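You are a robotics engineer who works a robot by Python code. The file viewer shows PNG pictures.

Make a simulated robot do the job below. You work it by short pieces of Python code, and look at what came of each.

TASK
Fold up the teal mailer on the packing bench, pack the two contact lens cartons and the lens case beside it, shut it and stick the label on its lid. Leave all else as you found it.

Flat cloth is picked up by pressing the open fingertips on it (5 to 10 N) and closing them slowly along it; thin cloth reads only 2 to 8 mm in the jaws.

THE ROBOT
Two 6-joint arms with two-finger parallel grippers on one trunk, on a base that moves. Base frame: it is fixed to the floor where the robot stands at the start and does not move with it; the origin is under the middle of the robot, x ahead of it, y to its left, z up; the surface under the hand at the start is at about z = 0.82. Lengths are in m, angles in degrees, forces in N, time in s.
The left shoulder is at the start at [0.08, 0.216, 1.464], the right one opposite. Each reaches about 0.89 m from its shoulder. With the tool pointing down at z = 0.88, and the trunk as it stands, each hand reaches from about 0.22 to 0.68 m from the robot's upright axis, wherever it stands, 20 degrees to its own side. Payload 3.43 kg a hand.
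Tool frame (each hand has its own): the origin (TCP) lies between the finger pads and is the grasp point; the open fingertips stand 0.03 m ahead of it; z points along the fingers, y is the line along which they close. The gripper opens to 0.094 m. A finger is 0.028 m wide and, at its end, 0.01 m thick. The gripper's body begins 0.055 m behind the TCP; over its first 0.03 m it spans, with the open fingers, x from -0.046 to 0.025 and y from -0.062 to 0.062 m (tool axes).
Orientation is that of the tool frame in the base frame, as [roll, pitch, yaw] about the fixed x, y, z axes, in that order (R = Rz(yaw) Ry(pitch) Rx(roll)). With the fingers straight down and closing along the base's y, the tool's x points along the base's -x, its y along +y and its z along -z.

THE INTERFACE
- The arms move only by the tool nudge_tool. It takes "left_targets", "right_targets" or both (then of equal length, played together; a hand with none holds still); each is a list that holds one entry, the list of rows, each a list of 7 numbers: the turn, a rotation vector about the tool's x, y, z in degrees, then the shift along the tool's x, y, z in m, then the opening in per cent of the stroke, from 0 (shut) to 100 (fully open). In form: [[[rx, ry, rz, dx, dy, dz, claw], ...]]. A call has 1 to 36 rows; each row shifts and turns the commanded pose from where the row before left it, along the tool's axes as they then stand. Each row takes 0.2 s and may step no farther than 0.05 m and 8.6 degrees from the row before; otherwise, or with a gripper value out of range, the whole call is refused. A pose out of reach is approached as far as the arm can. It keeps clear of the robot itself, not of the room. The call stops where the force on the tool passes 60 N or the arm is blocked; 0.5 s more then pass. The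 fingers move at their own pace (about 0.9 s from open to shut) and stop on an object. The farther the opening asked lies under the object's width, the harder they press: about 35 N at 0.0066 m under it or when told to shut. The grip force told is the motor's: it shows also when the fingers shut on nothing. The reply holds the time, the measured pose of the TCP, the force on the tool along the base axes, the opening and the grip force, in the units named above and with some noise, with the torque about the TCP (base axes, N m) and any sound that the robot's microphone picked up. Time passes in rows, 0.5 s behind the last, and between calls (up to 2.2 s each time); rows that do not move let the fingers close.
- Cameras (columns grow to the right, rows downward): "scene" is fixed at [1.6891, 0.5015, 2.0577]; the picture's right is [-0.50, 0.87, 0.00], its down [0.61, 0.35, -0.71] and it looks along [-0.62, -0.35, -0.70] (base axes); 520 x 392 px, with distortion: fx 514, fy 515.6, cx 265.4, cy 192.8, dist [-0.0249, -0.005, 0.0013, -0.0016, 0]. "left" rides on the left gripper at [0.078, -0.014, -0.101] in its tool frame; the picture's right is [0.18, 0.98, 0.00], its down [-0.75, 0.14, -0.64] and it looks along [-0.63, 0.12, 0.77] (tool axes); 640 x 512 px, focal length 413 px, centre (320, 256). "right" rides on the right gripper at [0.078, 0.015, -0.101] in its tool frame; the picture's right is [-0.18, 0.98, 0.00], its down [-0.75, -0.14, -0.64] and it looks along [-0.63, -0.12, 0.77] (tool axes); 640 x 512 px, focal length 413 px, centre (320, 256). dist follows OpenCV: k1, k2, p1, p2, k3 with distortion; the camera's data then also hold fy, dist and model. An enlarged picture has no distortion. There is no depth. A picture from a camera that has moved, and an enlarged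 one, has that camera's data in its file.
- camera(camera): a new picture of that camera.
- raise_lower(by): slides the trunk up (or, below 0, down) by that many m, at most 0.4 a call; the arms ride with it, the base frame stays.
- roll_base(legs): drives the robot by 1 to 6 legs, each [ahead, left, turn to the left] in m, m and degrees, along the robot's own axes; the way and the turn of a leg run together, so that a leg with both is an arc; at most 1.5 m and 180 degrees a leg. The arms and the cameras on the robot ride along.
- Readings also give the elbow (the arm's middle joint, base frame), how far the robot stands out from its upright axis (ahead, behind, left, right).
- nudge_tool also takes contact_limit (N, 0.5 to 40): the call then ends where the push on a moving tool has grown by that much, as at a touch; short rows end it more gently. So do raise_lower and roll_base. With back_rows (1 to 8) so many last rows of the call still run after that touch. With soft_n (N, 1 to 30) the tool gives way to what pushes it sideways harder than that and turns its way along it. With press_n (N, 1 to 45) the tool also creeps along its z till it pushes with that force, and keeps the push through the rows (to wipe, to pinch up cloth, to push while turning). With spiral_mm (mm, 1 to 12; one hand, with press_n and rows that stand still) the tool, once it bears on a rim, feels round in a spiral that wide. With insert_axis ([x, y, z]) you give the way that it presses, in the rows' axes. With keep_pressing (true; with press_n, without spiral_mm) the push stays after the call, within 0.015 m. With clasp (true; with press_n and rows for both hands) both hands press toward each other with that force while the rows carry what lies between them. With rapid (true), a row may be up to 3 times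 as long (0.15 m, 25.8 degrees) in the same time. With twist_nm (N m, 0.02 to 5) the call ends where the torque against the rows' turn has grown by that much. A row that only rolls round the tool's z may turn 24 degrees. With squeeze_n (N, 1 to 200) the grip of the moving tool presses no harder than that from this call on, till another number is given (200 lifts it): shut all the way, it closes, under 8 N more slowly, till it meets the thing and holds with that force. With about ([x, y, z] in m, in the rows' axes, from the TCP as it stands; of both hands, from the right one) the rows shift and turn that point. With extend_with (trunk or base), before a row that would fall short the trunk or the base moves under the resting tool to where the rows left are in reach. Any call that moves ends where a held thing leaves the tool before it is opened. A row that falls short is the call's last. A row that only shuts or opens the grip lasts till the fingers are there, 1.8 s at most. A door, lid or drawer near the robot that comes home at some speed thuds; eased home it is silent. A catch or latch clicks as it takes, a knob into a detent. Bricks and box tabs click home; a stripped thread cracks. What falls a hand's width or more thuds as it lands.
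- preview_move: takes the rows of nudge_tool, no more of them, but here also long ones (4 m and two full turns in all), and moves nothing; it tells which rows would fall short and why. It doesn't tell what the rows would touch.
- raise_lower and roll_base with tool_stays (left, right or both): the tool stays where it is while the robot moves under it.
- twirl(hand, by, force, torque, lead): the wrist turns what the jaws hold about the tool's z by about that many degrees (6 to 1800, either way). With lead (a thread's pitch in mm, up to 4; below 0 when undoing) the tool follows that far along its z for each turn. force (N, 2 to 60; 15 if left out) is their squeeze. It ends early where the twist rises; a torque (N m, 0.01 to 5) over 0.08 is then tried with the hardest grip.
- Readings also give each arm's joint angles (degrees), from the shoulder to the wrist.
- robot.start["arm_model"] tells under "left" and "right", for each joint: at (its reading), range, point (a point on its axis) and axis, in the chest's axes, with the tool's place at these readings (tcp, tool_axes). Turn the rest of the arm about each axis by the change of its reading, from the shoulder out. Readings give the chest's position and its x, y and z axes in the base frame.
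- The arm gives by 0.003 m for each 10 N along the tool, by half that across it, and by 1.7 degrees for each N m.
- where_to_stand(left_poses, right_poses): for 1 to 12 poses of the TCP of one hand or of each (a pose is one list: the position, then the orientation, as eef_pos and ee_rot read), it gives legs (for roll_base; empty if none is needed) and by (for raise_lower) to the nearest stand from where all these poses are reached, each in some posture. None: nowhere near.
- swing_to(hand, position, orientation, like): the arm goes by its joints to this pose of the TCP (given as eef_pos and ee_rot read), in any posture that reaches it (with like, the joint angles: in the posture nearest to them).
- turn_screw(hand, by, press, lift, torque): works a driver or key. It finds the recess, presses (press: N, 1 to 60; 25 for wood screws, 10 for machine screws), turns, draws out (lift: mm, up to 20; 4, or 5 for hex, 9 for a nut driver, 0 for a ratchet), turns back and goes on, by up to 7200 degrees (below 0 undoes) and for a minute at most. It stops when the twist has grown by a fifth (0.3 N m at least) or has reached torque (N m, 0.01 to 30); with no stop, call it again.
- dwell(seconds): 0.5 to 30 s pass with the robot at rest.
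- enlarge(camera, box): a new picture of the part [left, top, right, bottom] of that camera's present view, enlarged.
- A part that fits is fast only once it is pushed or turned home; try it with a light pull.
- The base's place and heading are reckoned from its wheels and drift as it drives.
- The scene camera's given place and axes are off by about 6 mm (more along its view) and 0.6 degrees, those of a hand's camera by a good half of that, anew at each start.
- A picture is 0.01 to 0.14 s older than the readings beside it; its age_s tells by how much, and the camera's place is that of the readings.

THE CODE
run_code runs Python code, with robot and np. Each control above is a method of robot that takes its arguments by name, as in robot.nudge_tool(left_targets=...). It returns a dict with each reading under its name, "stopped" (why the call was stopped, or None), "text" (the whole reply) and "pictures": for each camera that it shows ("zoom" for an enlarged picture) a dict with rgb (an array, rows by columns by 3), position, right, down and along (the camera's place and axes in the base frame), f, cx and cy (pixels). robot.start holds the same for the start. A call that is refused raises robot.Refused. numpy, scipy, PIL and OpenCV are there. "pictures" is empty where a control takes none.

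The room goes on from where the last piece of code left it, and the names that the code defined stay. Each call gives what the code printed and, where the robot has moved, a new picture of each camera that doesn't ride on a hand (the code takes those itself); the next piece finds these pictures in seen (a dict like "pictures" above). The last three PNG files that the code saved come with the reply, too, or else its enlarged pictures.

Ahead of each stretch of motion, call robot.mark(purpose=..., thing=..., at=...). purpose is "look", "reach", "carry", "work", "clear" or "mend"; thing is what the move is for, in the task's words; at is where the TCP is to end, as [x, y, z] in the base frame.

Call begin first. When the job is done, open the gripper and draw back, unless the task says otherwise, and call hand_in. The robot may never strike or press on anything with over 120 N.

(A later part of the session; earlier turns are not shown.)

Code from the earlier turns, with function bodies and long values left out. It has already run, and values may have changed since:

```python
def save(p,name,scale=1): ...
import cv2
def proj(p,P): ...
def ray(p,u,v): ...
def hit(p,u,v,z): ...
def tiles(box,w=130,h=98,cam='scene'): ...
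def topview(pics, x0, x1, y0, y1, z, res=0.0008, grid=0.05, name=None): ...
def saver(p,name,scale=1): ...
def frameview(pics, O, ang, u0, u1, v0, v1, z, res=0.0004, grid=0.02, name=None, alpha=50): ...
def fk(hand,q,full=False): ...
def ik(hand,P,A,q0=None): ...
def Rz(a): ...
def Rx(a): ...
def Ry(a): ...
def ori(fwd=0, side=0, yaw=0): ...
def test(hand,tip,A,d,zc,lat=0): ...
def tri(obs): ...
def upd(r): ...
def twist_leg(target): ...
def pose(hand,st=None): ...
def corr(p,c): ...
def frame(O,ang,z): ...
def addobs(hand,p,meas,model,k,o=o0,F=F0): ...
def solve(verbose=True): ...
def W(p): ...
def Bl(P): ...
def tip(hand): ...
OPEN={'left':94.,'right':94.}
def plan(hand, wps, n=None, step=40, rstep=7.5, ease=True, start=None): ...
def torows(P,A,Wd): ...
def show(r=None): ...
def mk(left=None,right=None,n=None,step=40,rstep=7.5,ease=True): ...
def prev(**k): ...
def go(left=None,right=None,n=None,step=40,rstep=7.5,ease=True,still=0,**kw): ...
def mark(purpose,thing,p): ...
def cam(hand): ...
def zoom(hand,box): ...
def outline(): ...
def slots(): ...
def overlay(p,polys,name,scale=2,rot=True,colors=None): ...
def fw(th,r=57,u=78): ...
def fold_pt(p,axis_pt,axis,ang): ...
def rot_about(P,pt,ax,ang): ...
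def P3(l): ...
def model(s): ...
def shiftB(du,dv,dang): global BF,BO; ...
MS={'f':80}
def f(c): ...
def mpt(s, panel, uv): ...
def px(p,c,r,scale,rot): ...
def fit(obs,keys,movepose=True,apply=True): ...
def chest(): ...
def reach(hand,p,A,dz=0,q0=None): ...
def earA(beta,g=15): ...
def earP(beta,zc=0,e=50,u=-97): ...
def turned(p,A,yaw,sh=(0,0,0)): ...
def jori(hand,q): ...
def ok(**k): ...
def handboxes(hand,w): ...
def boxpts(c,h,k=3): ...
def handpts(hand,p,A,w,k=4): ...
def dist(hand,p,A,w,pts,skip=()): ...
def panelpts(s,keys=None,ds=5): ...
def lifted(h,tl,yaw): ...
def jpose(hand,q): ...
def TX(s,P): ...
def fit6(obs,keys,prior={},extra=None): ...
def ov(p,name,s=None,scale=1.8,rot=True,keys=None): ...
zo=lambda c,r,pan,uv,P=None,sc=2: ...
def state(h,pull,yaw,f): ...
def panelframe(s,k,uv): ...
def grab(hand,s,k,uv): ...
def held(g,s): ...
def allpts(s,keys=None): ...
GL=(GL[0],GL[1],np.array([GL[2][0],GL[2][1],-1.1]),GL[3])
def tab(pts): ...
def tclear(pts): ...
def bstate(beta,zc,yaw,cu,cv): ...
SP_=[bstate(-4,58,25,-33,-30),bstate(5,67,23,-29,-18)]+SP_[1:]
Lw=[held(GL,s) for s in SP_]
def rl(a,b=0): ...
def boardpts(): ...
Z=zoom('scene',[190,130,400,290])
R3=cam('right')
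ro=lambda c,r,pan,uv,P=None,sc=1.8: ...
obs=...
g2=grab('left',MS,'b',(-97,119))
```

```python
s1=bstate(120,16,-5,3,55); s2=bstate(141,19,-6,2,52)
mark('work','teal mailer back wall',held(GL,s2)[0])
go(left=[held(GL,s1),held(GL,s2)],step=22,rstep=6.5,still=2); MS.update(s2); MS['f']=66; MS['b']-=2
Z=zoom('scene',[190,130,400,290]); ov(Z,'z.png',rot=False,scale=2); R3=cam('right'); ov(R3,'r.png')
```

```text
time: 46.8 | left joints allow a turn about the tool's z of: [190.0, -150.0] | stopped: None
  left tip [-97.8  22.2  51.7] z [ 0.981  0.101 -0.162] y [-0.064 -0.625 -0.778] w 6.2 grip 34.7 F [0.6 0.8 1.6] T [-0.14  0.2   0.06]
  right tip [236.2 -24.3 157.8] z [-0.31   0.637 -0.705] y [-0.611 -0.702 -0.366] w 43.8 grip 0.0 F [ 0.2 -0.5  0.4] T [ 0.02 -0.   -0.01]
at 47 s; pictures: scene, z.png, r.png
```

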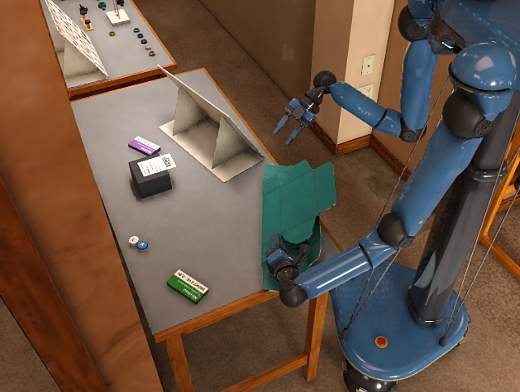

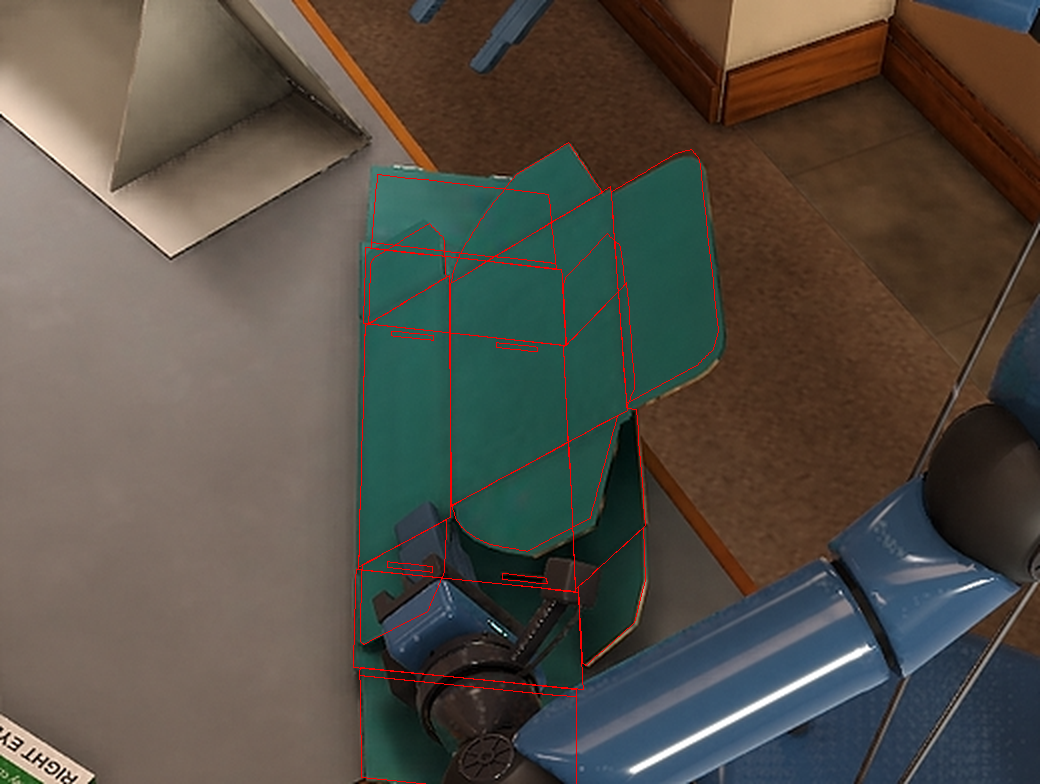

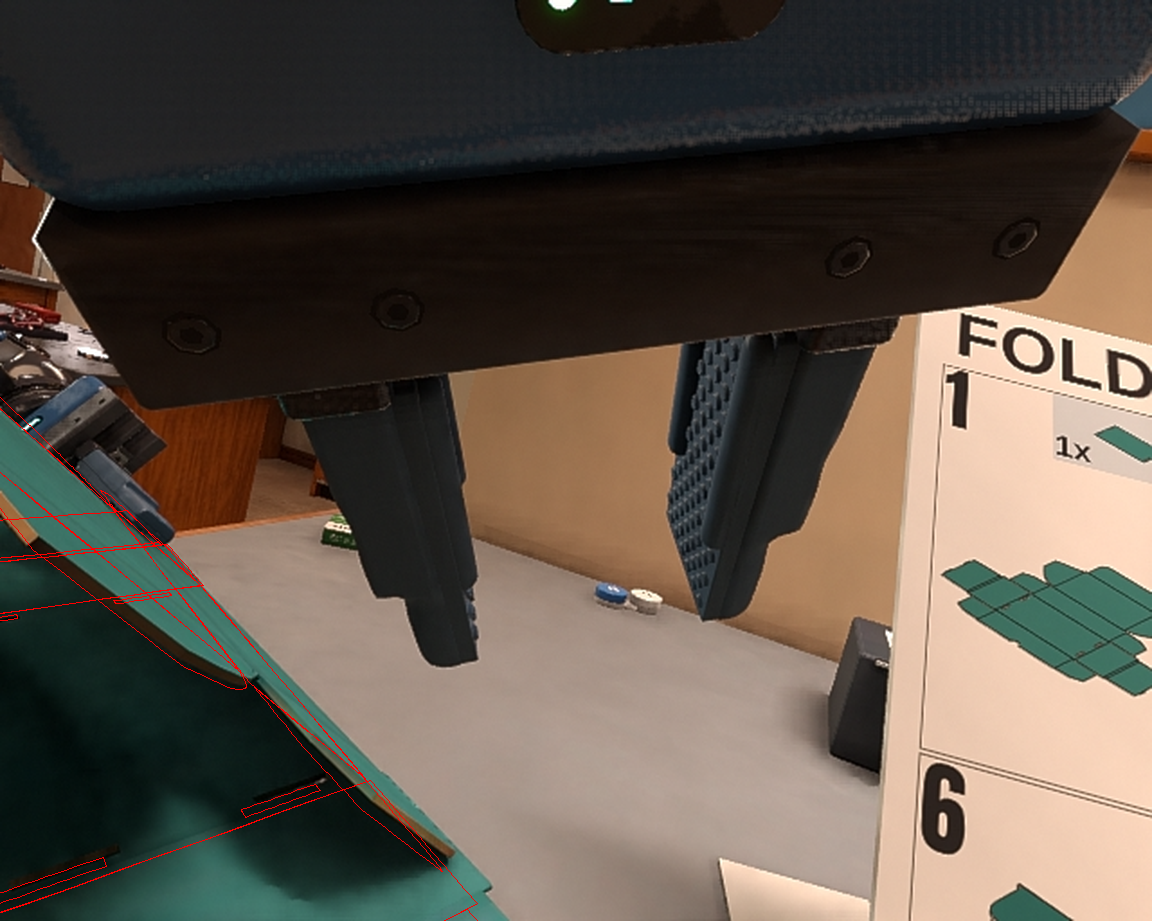

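```python
s3=bstate(112,13,-5.5,3,54); s4=bstate(87,1.5,-5,3,55)
mark('carry','teal mailer',held(GL,s4)[0])
go(left=[held(GL,s3),held(GL,s4)],step=22,rstep=6.5,still=2); MS.update(s4); MS['f']=66
Z=zoom('scene',[210,130,370,300]); ov(Z,'z.png',rot=False,scale=2); R3=cam('right'); ov(R3,'r.png')
```

```text
time: 49.9 | left joints allow a turn about the tool's z of: [230.0, -100.0] | stopped: None
  left tip [-95.2  69.3  54.7] z [ 0.961 -0.098 -0.258] y [-0.089 -0.995  0.046] w 6.2 grip 35.5 F [-0.9  0.5 -0.8] T [0.   0.14 0.01]
  right tip [236.  -24.  157.7] z [-0.31   0.637 -0.705] y [-0.611 -0.702 -0.366] w 43.8 grip 0.1 F [-0.2 -0.1 -0.7] T [ 0.01 -0.01  0.01]
at 50 s; pictures: scene, z.png, r.png
```

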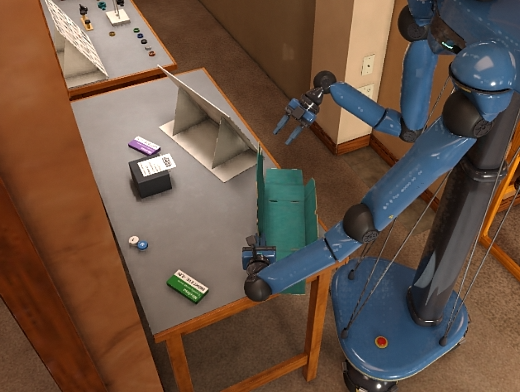

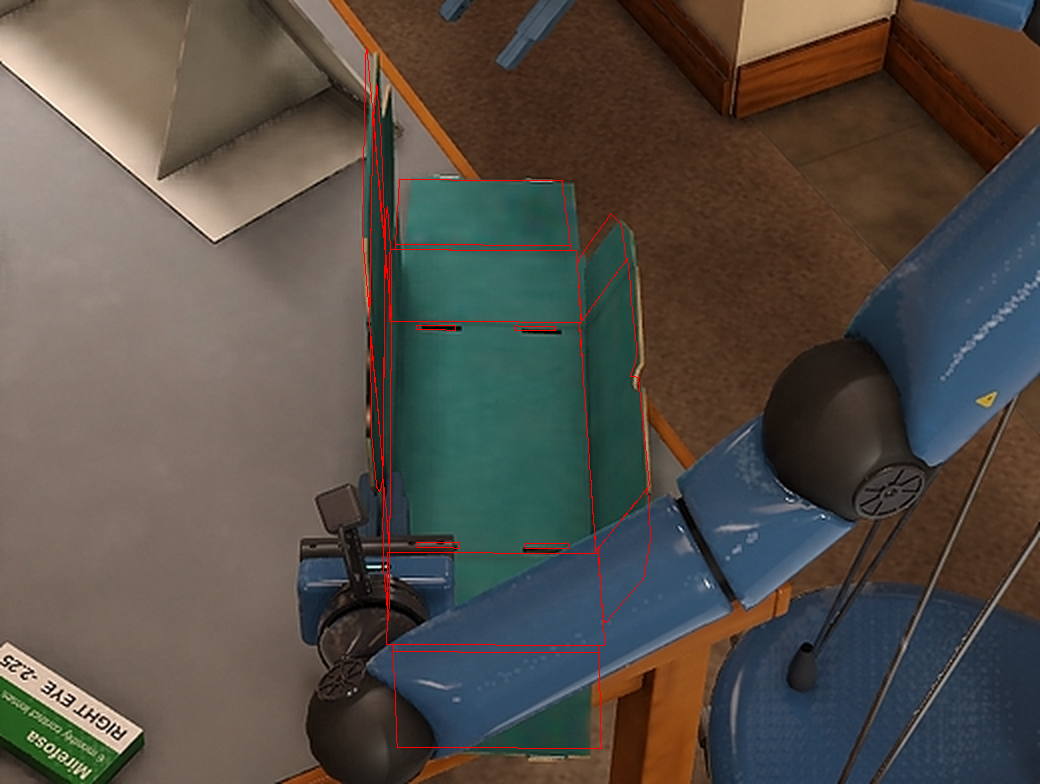

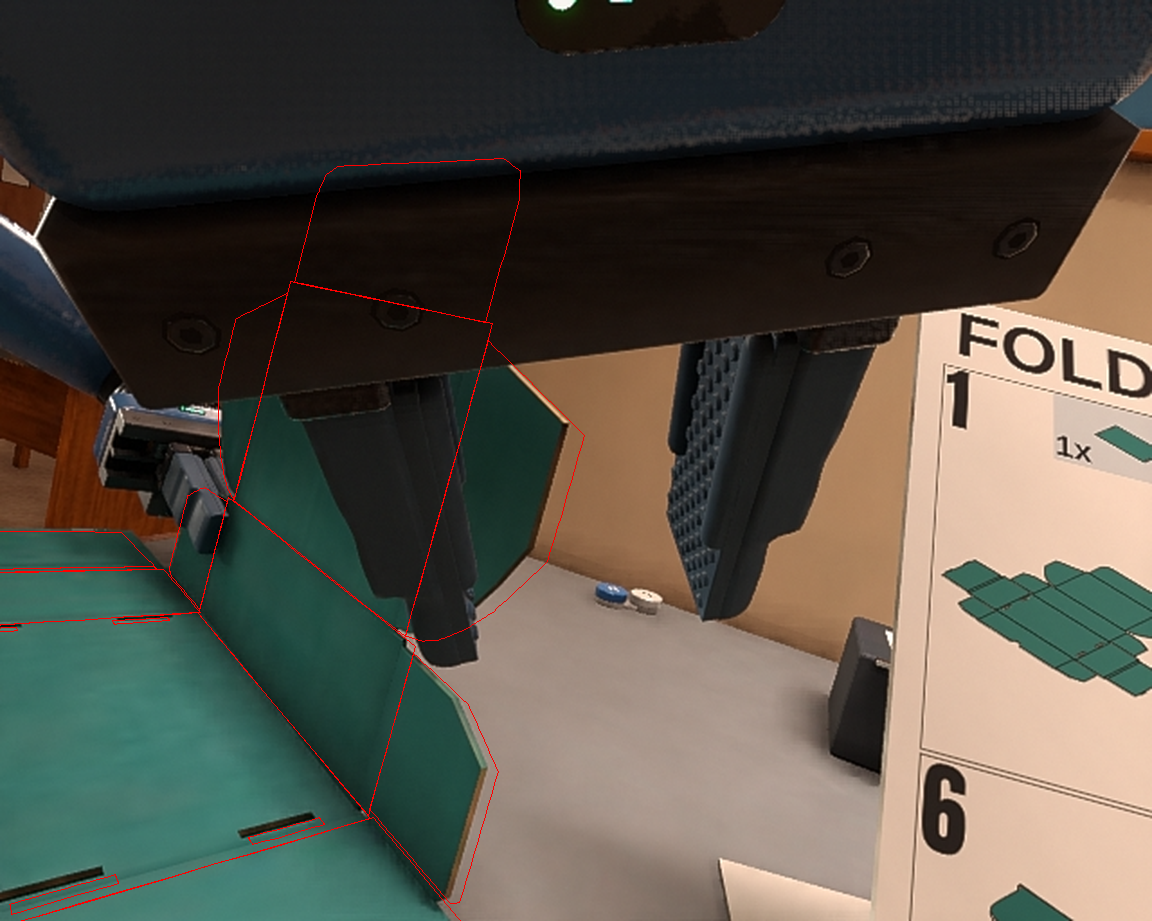

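```python
mark('clear','teal mailer back wall',tip('left')[0])
r=upd(robot.nudge_tool(left_targets=[[[0,0,0,0,0,0,34]]*2])); OPEN['left']=32; show(r)
Z=zoom('scene',[210,130,370,300]); ov(Z,'z.png',rot=False,scale=2); R3=cam('right'); ov(R3,'r.png'); L3=cam('left'); ov(L3,'l.png')
```

```text
time: 50.8 | left joints allow a turn about the tool's z of: [230.0, -100.0] | stopped: None
  left tip [-94.1  67.1  54.1] z [ 0.961 -0.095 -0.26 ] y [-0.086 -0.995  0.046] w 32.5 grip 0.1 F [ 0.4  0.1 -0.1] T [0.01 0.   0.03]
  right tip [236.  -24.  157.7] z [-0.31   0.637 -0.705] y [-0.611 -0.702 -0.366] w 43.8 grip 0.0 F [-0.5 -1.3 -0.2] T [0.03 0.01 0.02]
at 51 s; pictures: scene, z.png, r.png, l.png
```

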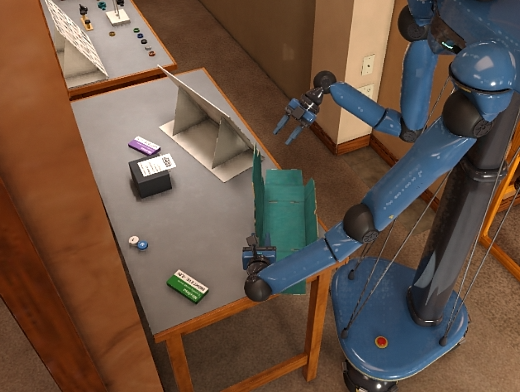

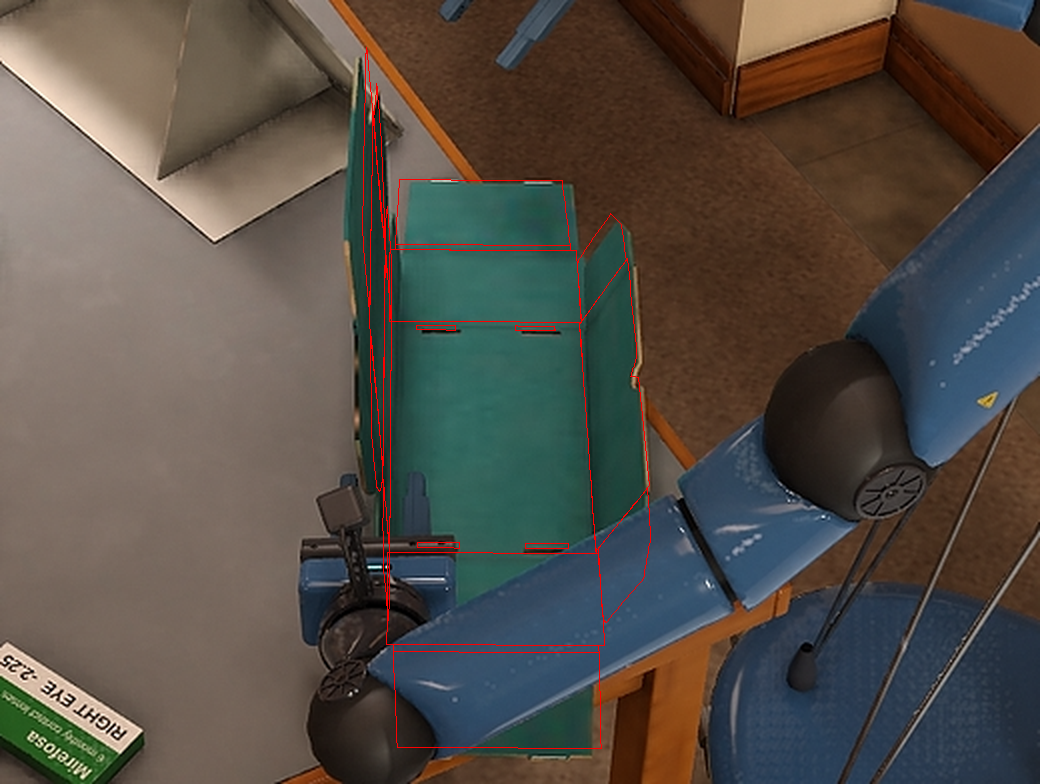

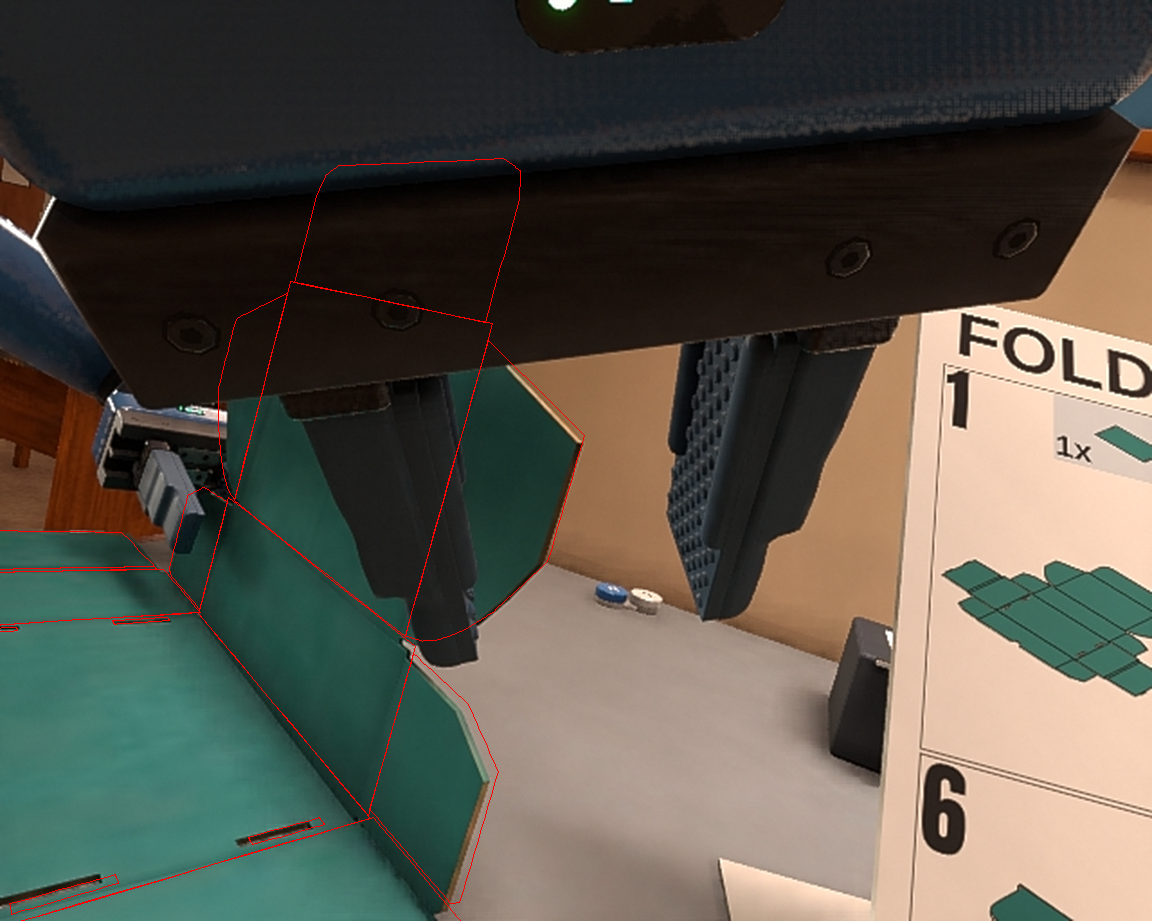

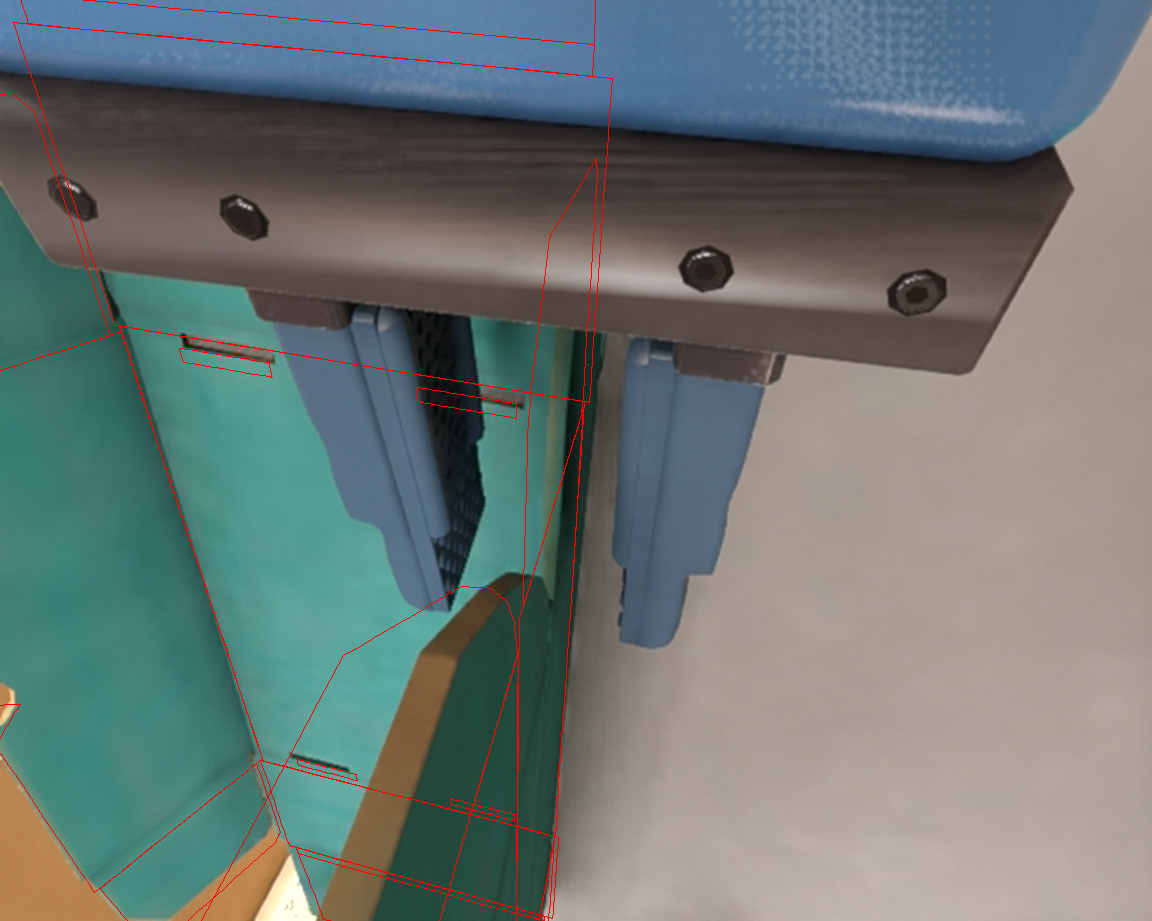

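```python
lo=lambda c,r,pan,uv,P=None,sc=1.8:((P or L3),px((P or L3),c,r,sc,1),pan,uv)
def refit(obs,keys,prior={}):
    MS.update(dz=0,pitch=0,roll=0); fit6(obs,['du','dv','yaw']+keys,prior)
    c=TX(MS,[0,0,0]); shiftB(c[0],c[1],MS['yaw']); MS.update(du=0,dv=0,yaw=0); print('moved by',np.round(c,1))
obs=[zo(441,330,'base',(102,36.4)),zo(541,332,'base',(102,-36.4)),zo(574,185,'ir',(263.3,-63.4)),zo(410,183,'ir',(263.3,63.4)),zo(360,59,'flap',(80,345)),zo(638,387,'f',(-10,-143)),
ro(273,833,'base',(102,36.4)),ro(579,443,'wr',(164.5,248)),ro(484,782,'ebr',(170.2,126)),ro(141,622,'base',(-102,36.4)),lo(228,350,'base',(-102,-36.4)),lo(320,765,'base',(102,-36.4)),lo(422,652,'wl',(-164.5,202))]
refit(obs[:4]+obs[5:],['b','f']); show()
print(tab(np.array([[263,-63,0],[263,63,0],[108,-69,0],[-263,-63,0],[-263,63,0]])).round())
ov(Z,'z.png',rot=False,scale=2)
```

```text
{'du': -14.1, 'dv': -14.3, 'yaw': -6.6, 'b': 85.8, 'f': 66.4} res [ 0.4  0.6  0.1  0.5 -0.6  0.   0.3 -0.6  0.9 -2.7 -0.6 -0.2  0.4  1.2
 -0.3  1.6 -1.2  0.3  0.1 -0.2  1.1  1.2 -0.6  0.3]
moved by [ -6.2 -14.8   0. ]
  left tip [-96.7  71.3  54.1] z [ 0.966  0.016 -0.26 ] y [ 0.028 -0.999  0.046] w 32.5 grip 0.1 F [ 0.4  0.1 -0.1] T [0.01 0.   0.03]
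  right tip [241.7  18.5 157.7] z [-0.381  0.598 -0.705] y [-0.527 -0.767 -0.366] w 43.8 grip 0.0 F [-0.4 -1.4 -0.2] T [0.03 0.02 0.02]
[[408. -63.   2.]
 [466.  49.   2.]
 [268.   3.   2.]
 [-59. 179.   2.]
 [ -1. 291.   2.]]
at 51 s; pictures: z.png
```

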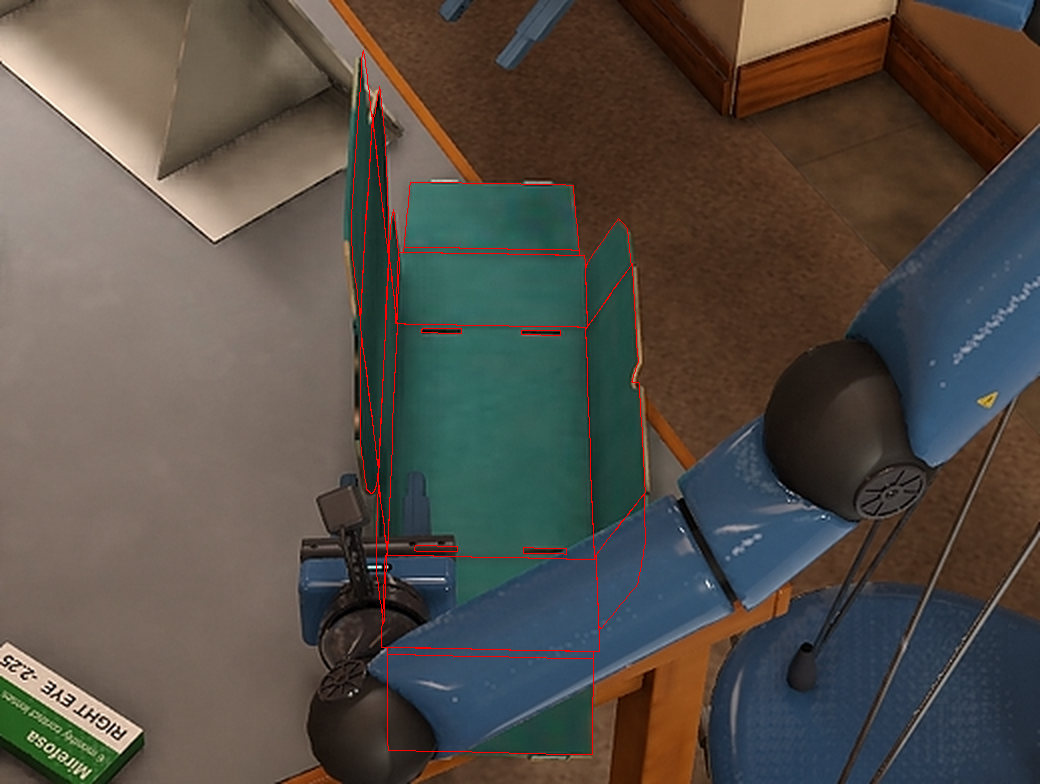

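```python
def sideA(pitch,yaw=0,su=-1):
    # fingers point inward along u, pitched down; closing axis level; camera on top
    p=np.radians(pitch); z=np.array([-su*np.cos(p),0,-np.sin(p)]); x=np.array([-su*np.sin(p),0,np.cos(p)])
    return Rz(yaw)@np.stack([x,np.cross(z,x),z],1)
def check(hand,wps,s=None,keys=None,skip=(),other=True,**k):
    s=s or MS; rows,P,A=plan(hand,wps,**k); pts=allpts(s,keys); ws=[OPEN[hand]]+[r[6]*.94 for r in rows]
    print(hand,'box',[dist(hand,p,a,w,pts,skip) for p,a,w in zip(P,A,ws)])
    print('   board',min(dist(hand,p,a,w,boardpts())[0] for p,a,w in zip(P,A,ws)),'bench',min(tclear(handpts(hand,p,a,w)) for p,a,w in zip(P,A,ws)),end=' ')
    if other:
        oh='left' if hand=='right' else 'right'; op=handpts(oh,*tip(oh),OPEN[oh],6); print('other hand',min(dist(hand,p,a,w,op) for p,a,w in zip(P,A,ws)),end='')
    print()
Rw=[((140,0,120),Rx(22)@ori(0,-8,22),44),((72,0,75),ori(4),44),((66,2,6),ori(),44)]
Lw=[((-130,62,45),sideA(22),40),((-158,56,22),sideA(32),46)]
check('right',Rw); check('left',Lw)
if ok(left=Lw,right=Rw):
    mark('reach','teal mailer',(66,2,6))
    go(left=Lw,right=Rw,step=30)
    mark('work','teal mailer',(66,2,0))
    go(right=[((66,2,1),ori())],still=3,press_n=28,keep_pressing=True)
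    R3=cam('right'); ov(R3,'r.png'); L3=cam('left'); ov(L3,'l.png')
```

```text
right box [(89, 'finger'), (84, 'finger'), (74, 'finger'), (66, 'finger'), (59, 'finger'), (55, 'finger'), (54, 'finger'), (54, 'finger'), (56, 'finger'), (54, 'box'), (47, 'box'), (40, 'box'), (29, 'finger'), (6, 'finger')]
   board 98 bench 8 other hand (100, 'body')
left box [(12, 'finger'), (9, 'finger'), (7, 'finger'), (7, 'finger')]
   board 370 bench 13 other hand (322, 'finger')
every row is in reach
time: 54.4 | left joints allow a turn about the tool's z of: [230.0, -100.0] | right joints allow a turn about the tool's z of: [140.0, -200.0] | stopped: None
  left tip [-158.8   56.1   22.3] z [ 0.851  0.003 -0.525] y [ 0.003 -1.    -0.002] w 45.6 grip 0.1 F [-0.4  0.1  0.2] T [-0.02 -0.02 -0.03]
  right tip [66.   1.2  3.8] z [ 0.002 -0.002 -1.   ] y [-1.     0.007 -0.002] w 43.8 grip 0.0 F [-0.5  0.1 -0.4] T [ 0.01 -0.   -0.01]
time: 55.4 | right joints allow a turn about the tool's z of: [140.0, -200.0] | stopped: None
  left tip [-156.3   54.6   23.3] z [ 0.85   0.005 -0.527] y [ 0.004 -1.    -0.005] w 45.6 grip 0.1 F [-0.2  0.5  1.5] T [0. 0. 0.]
  right tip [66.3  0.3 -1.2] z [-0. -0. -1.] y [-1.    -0.003  0.   ] w 43.8 grip 0.0 F [ 4.6 -3.6 29.3] T [-0.22 -0.09  0.  ]
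at 55 s; pictures: scene, r.png, l.png
```

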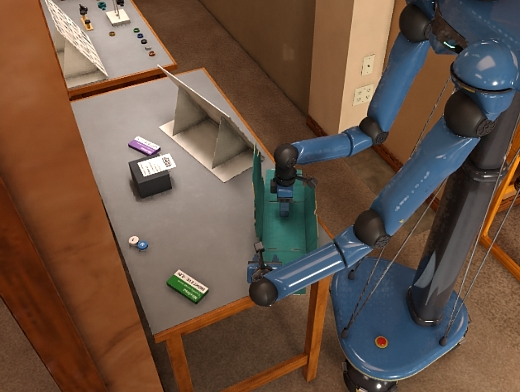

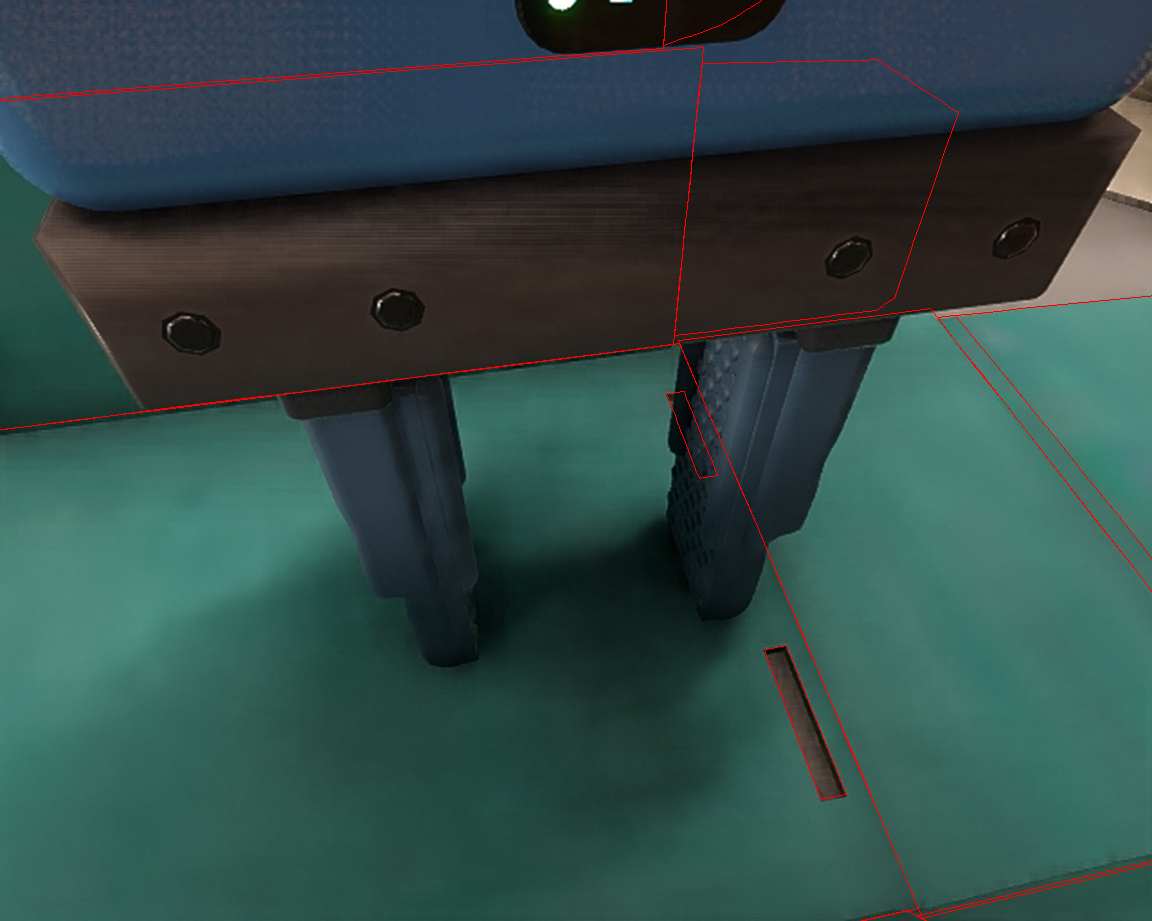

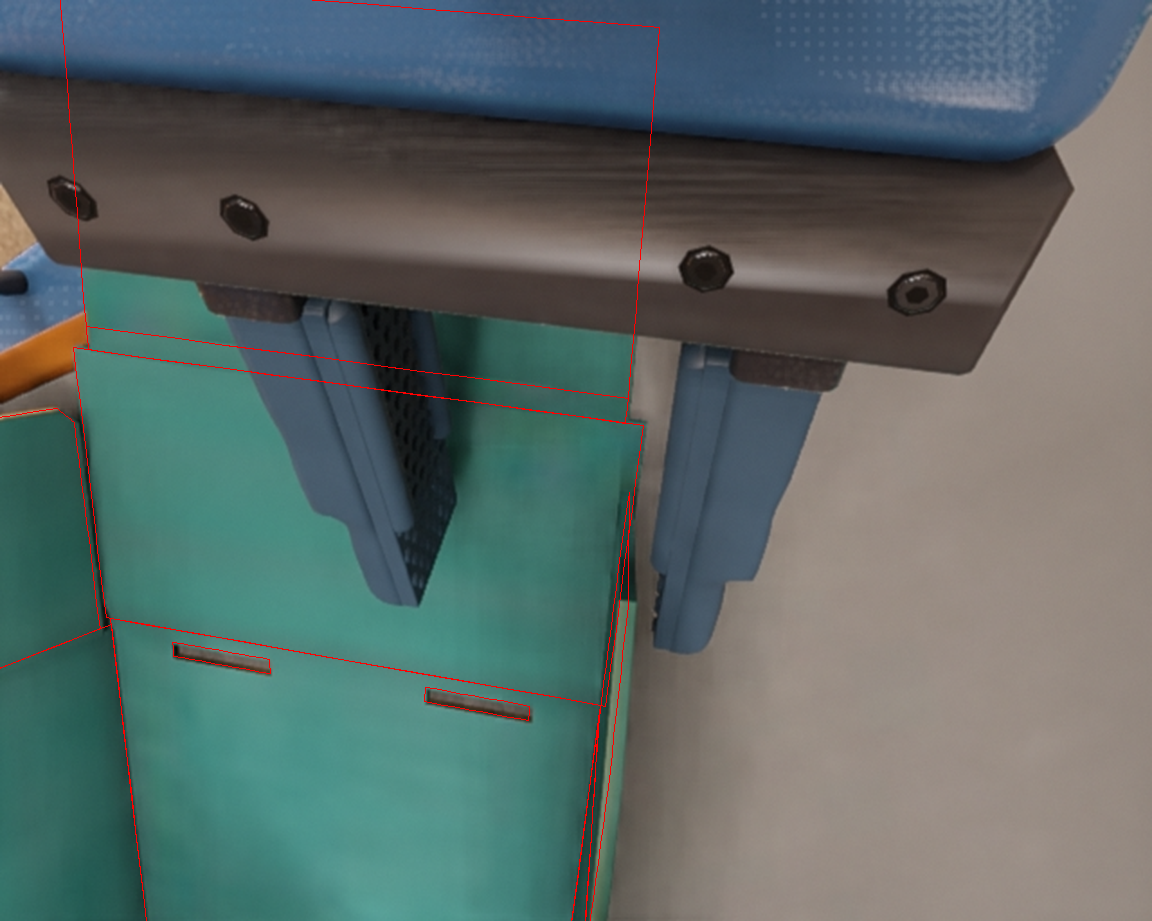

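```python
def fingerpts(w,sides):
    prof=[(0,30),(6,30),(9.3,27),(10,22),(10,12),(16,11),(16.5,-5),(17,-20),(17,-40),(17,-55),(0,15),(-2.2,12),(-2.2,-10),(-2.2,-30),(-2.2,-55)]
    return np.array([(x,s*(w/2+y),z-30) for s in sides for y,z in prof for x in(-14,-7,0,7,14)],float)
def pushpose(s,k,uv,A,w,sides,thick=2.3):
    # put the pushing fingertip at flat point uv of panel k, touching its outer face
    o,E=panelframe(s,k,uv); F=fingerpts(w,sides)@A.T; c=np.mean([sd*(w/2+4) for sd in sides])*A[:,1]
    Lc=(F-c)@E; poly=model({})[k][:,:2].astype(np.float32)
    ins=np.array([cv2.pointPolygonTest(poly,(float(uv[0]+a),float(uv[1]+b)),True)>=-1 for a,b,_ in Lc])
    return o-c+E[:,2]*(-thick-Lc[ins,2].max())
def st(**k): s=dict(MS); s.update(k); return s
Lw=[]
for ph,pit,yw in[(5,32,0),(30,33,0),(55,36,0),(80,40,2),(105,43,8),(125,45,14),(138,45,18)]:
    A=sideA(pit,yw); r_=52 if ph<100 else 47
    p=pushpose(st(ebl=ph,b=87 if ph<90 else 84),'ebl',(-105.5-r_,69+19),A,46,[-1]); Lw.append((p,A,46))
    print(ph,np.round(p,1),dist('left',p,A,46,allpts(st(ebl=ph),['b','lid','wl','f','efl','sl','base'])),dist('left',p,A,46,allpts(st(ebl=ph),['ebl']),skip=['finger']))
check('left',Lw,keys=['b','lid','wl','f','efl','sl','base'],step=14); ok(left=Lw,step=14)
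```

```text
5 [-158.1   47.3   18.7] (7, 'finger') (55, 'body')
30 [-155.6   25.8   19.9] (8, 'finger') (59, 'body')
55 [-144.9    7.1   20.9] (10, 'finger') (64, 'body')
80 [-125.4   -6.    21.5] (11, 'finger') (67, 'body')
105 [-100.9   -3.9   24. ] (14, 'finger') (60, 'body')
125 [-81.6  -0.1  23.6] (14, 'finger') (50, 'body')
138 [-69.6   5.8  23. ] (13, 'finger') (44, 'body')
left box [(11, 'finger'), (7, 'finger'), (7, 'finger'), (9, 'finger'), (9, 'finger'), (10, 'finger'), (11, 'finger'), (12, 'finger'), (14, 'finger'), (14, 'finger'), (13, 'finger'), (13, 'finger')]
   board 356 bench 10 other hand (75, 'finger')
every row is in reach
at 55 s; pictures: scene
```

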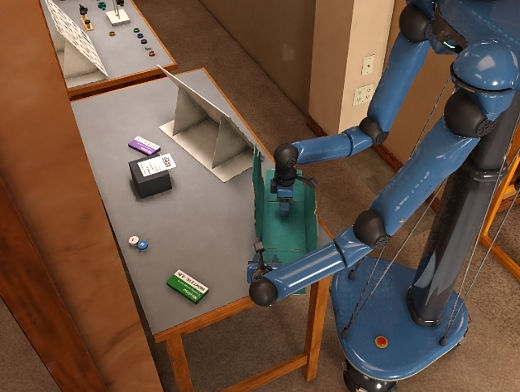

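```python
mark('work','teal mailer back-left ear',Lw[-1][0])
go(left=Lw,step=15,still=1); MS['ebl']=138; EarPath=Lw
R3=cam('right'); ov(R3,'r.png'); L3=cam('left'); ov(L3,'l.png')
```

```text
time: 58.0 | left joints allow a turn about the tool's z of: [270.0, -70.0] | stopped: None
  left tip [-71.3   5.6  22.2] z [ 0.673  0.221 -0.706] y [ 0.309 -0.951 -0.004] w 45.6 grip 0.2 F [-1.5 -0.1  0.6] T [-0.01 -0.02  0.05]
  right tip [66.3  0.3 -1.2] z [-0. -0. -1.] y [-1.    -0.003  0.   ] w 43.8 grip 0.1 F [ 5.1 -3.3 28. ] T [-0.14 -0.06  0.05]
at 58 s; pictures: scene, r.png, l.png
```

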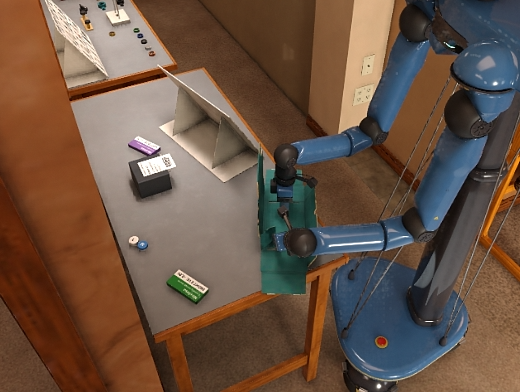

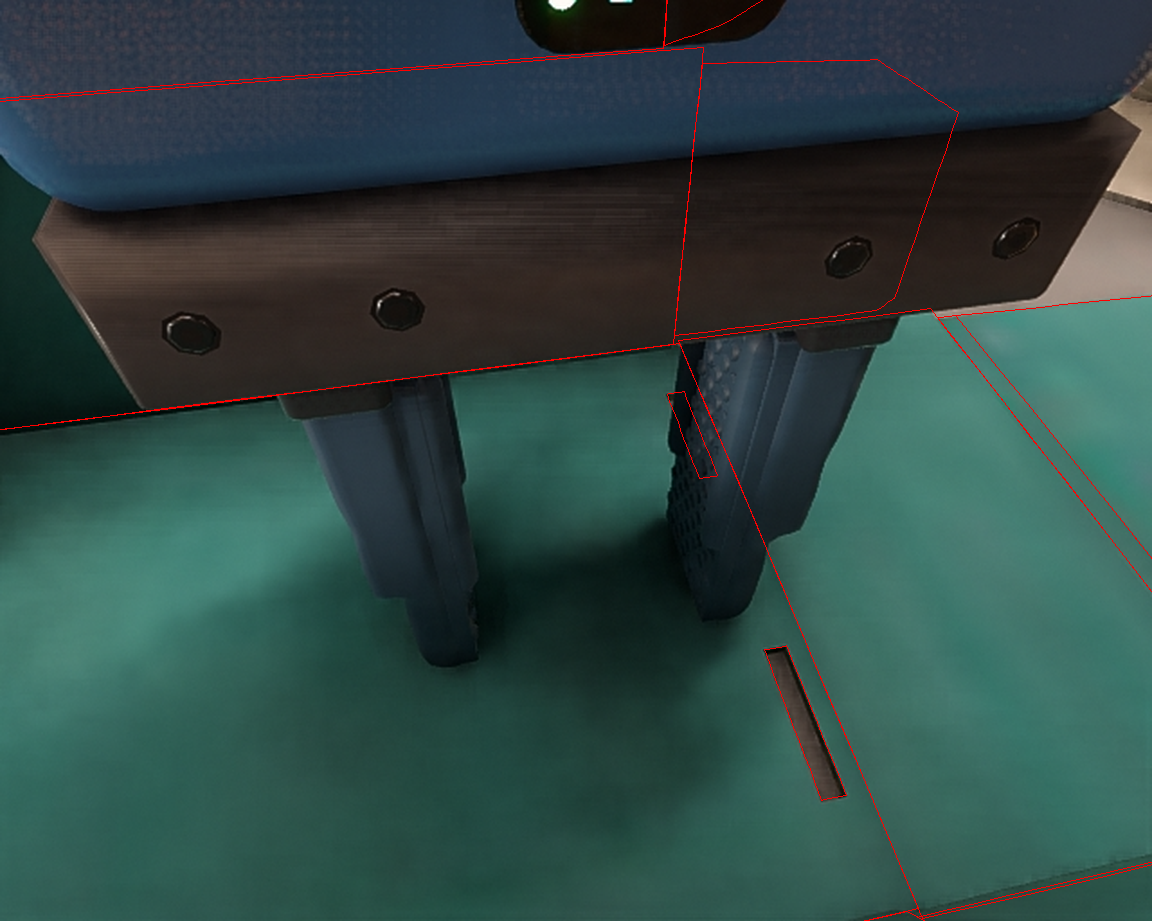

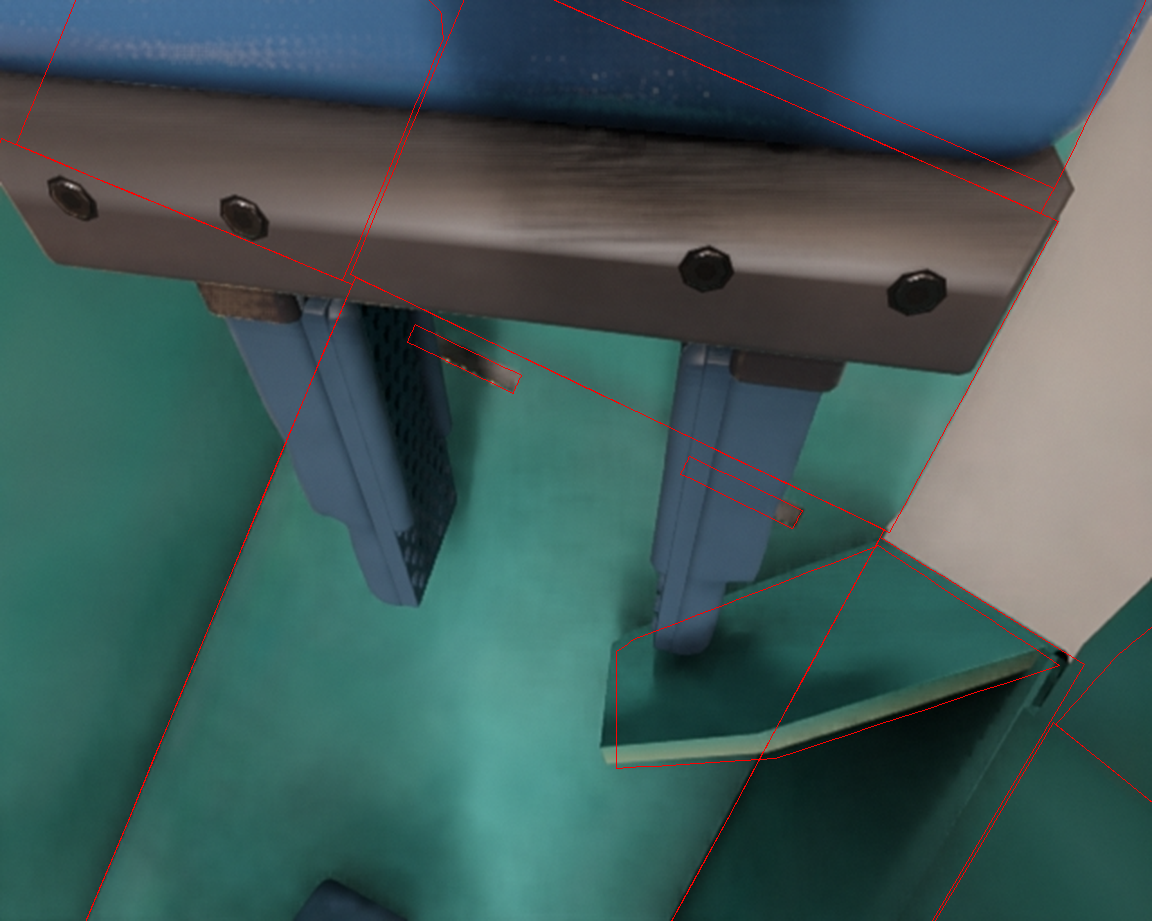

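```python
Lw=[((-92,-3,24),sideA(44,14),46),((-122,-8,28),sideA(43,10),44),((-135,-22,62),sideA(42,8),30)]
mark('clear','teal mailer back-left ear',Lw[-1][0])
go(left=Lw,step=22); MS['ebl']=90
L3=cam('left'); ov(L3,'l.png'); Z=zoom('scene',[230,170,350,300]); ov(Z,'z.png',rot=False,scale=2)
```

```text
time: 60.4 | left joints allow a turn about the tool's z of: [250.0, -80.0] | stopped: None
  left tip [-133.3  -20.2   62.9] z [ 0.731  0.095 -0.676] y [ 0.135 -0.991  0.007] w 30.6 grip 0.1 F [-0.  -0.7  0.2] T [-0.01  0.02  0.01]
  right tip [66.2  0.4 -1.2] z [-0. -0. -1.] y [-1.    -0.003  0.   ] w 43.8 grip 0.1 F [ 3.6 -4.6 27.8] T [-0.18 -0.05  0.03]
at 60 s; pictures: scene, l.png, z.png
```

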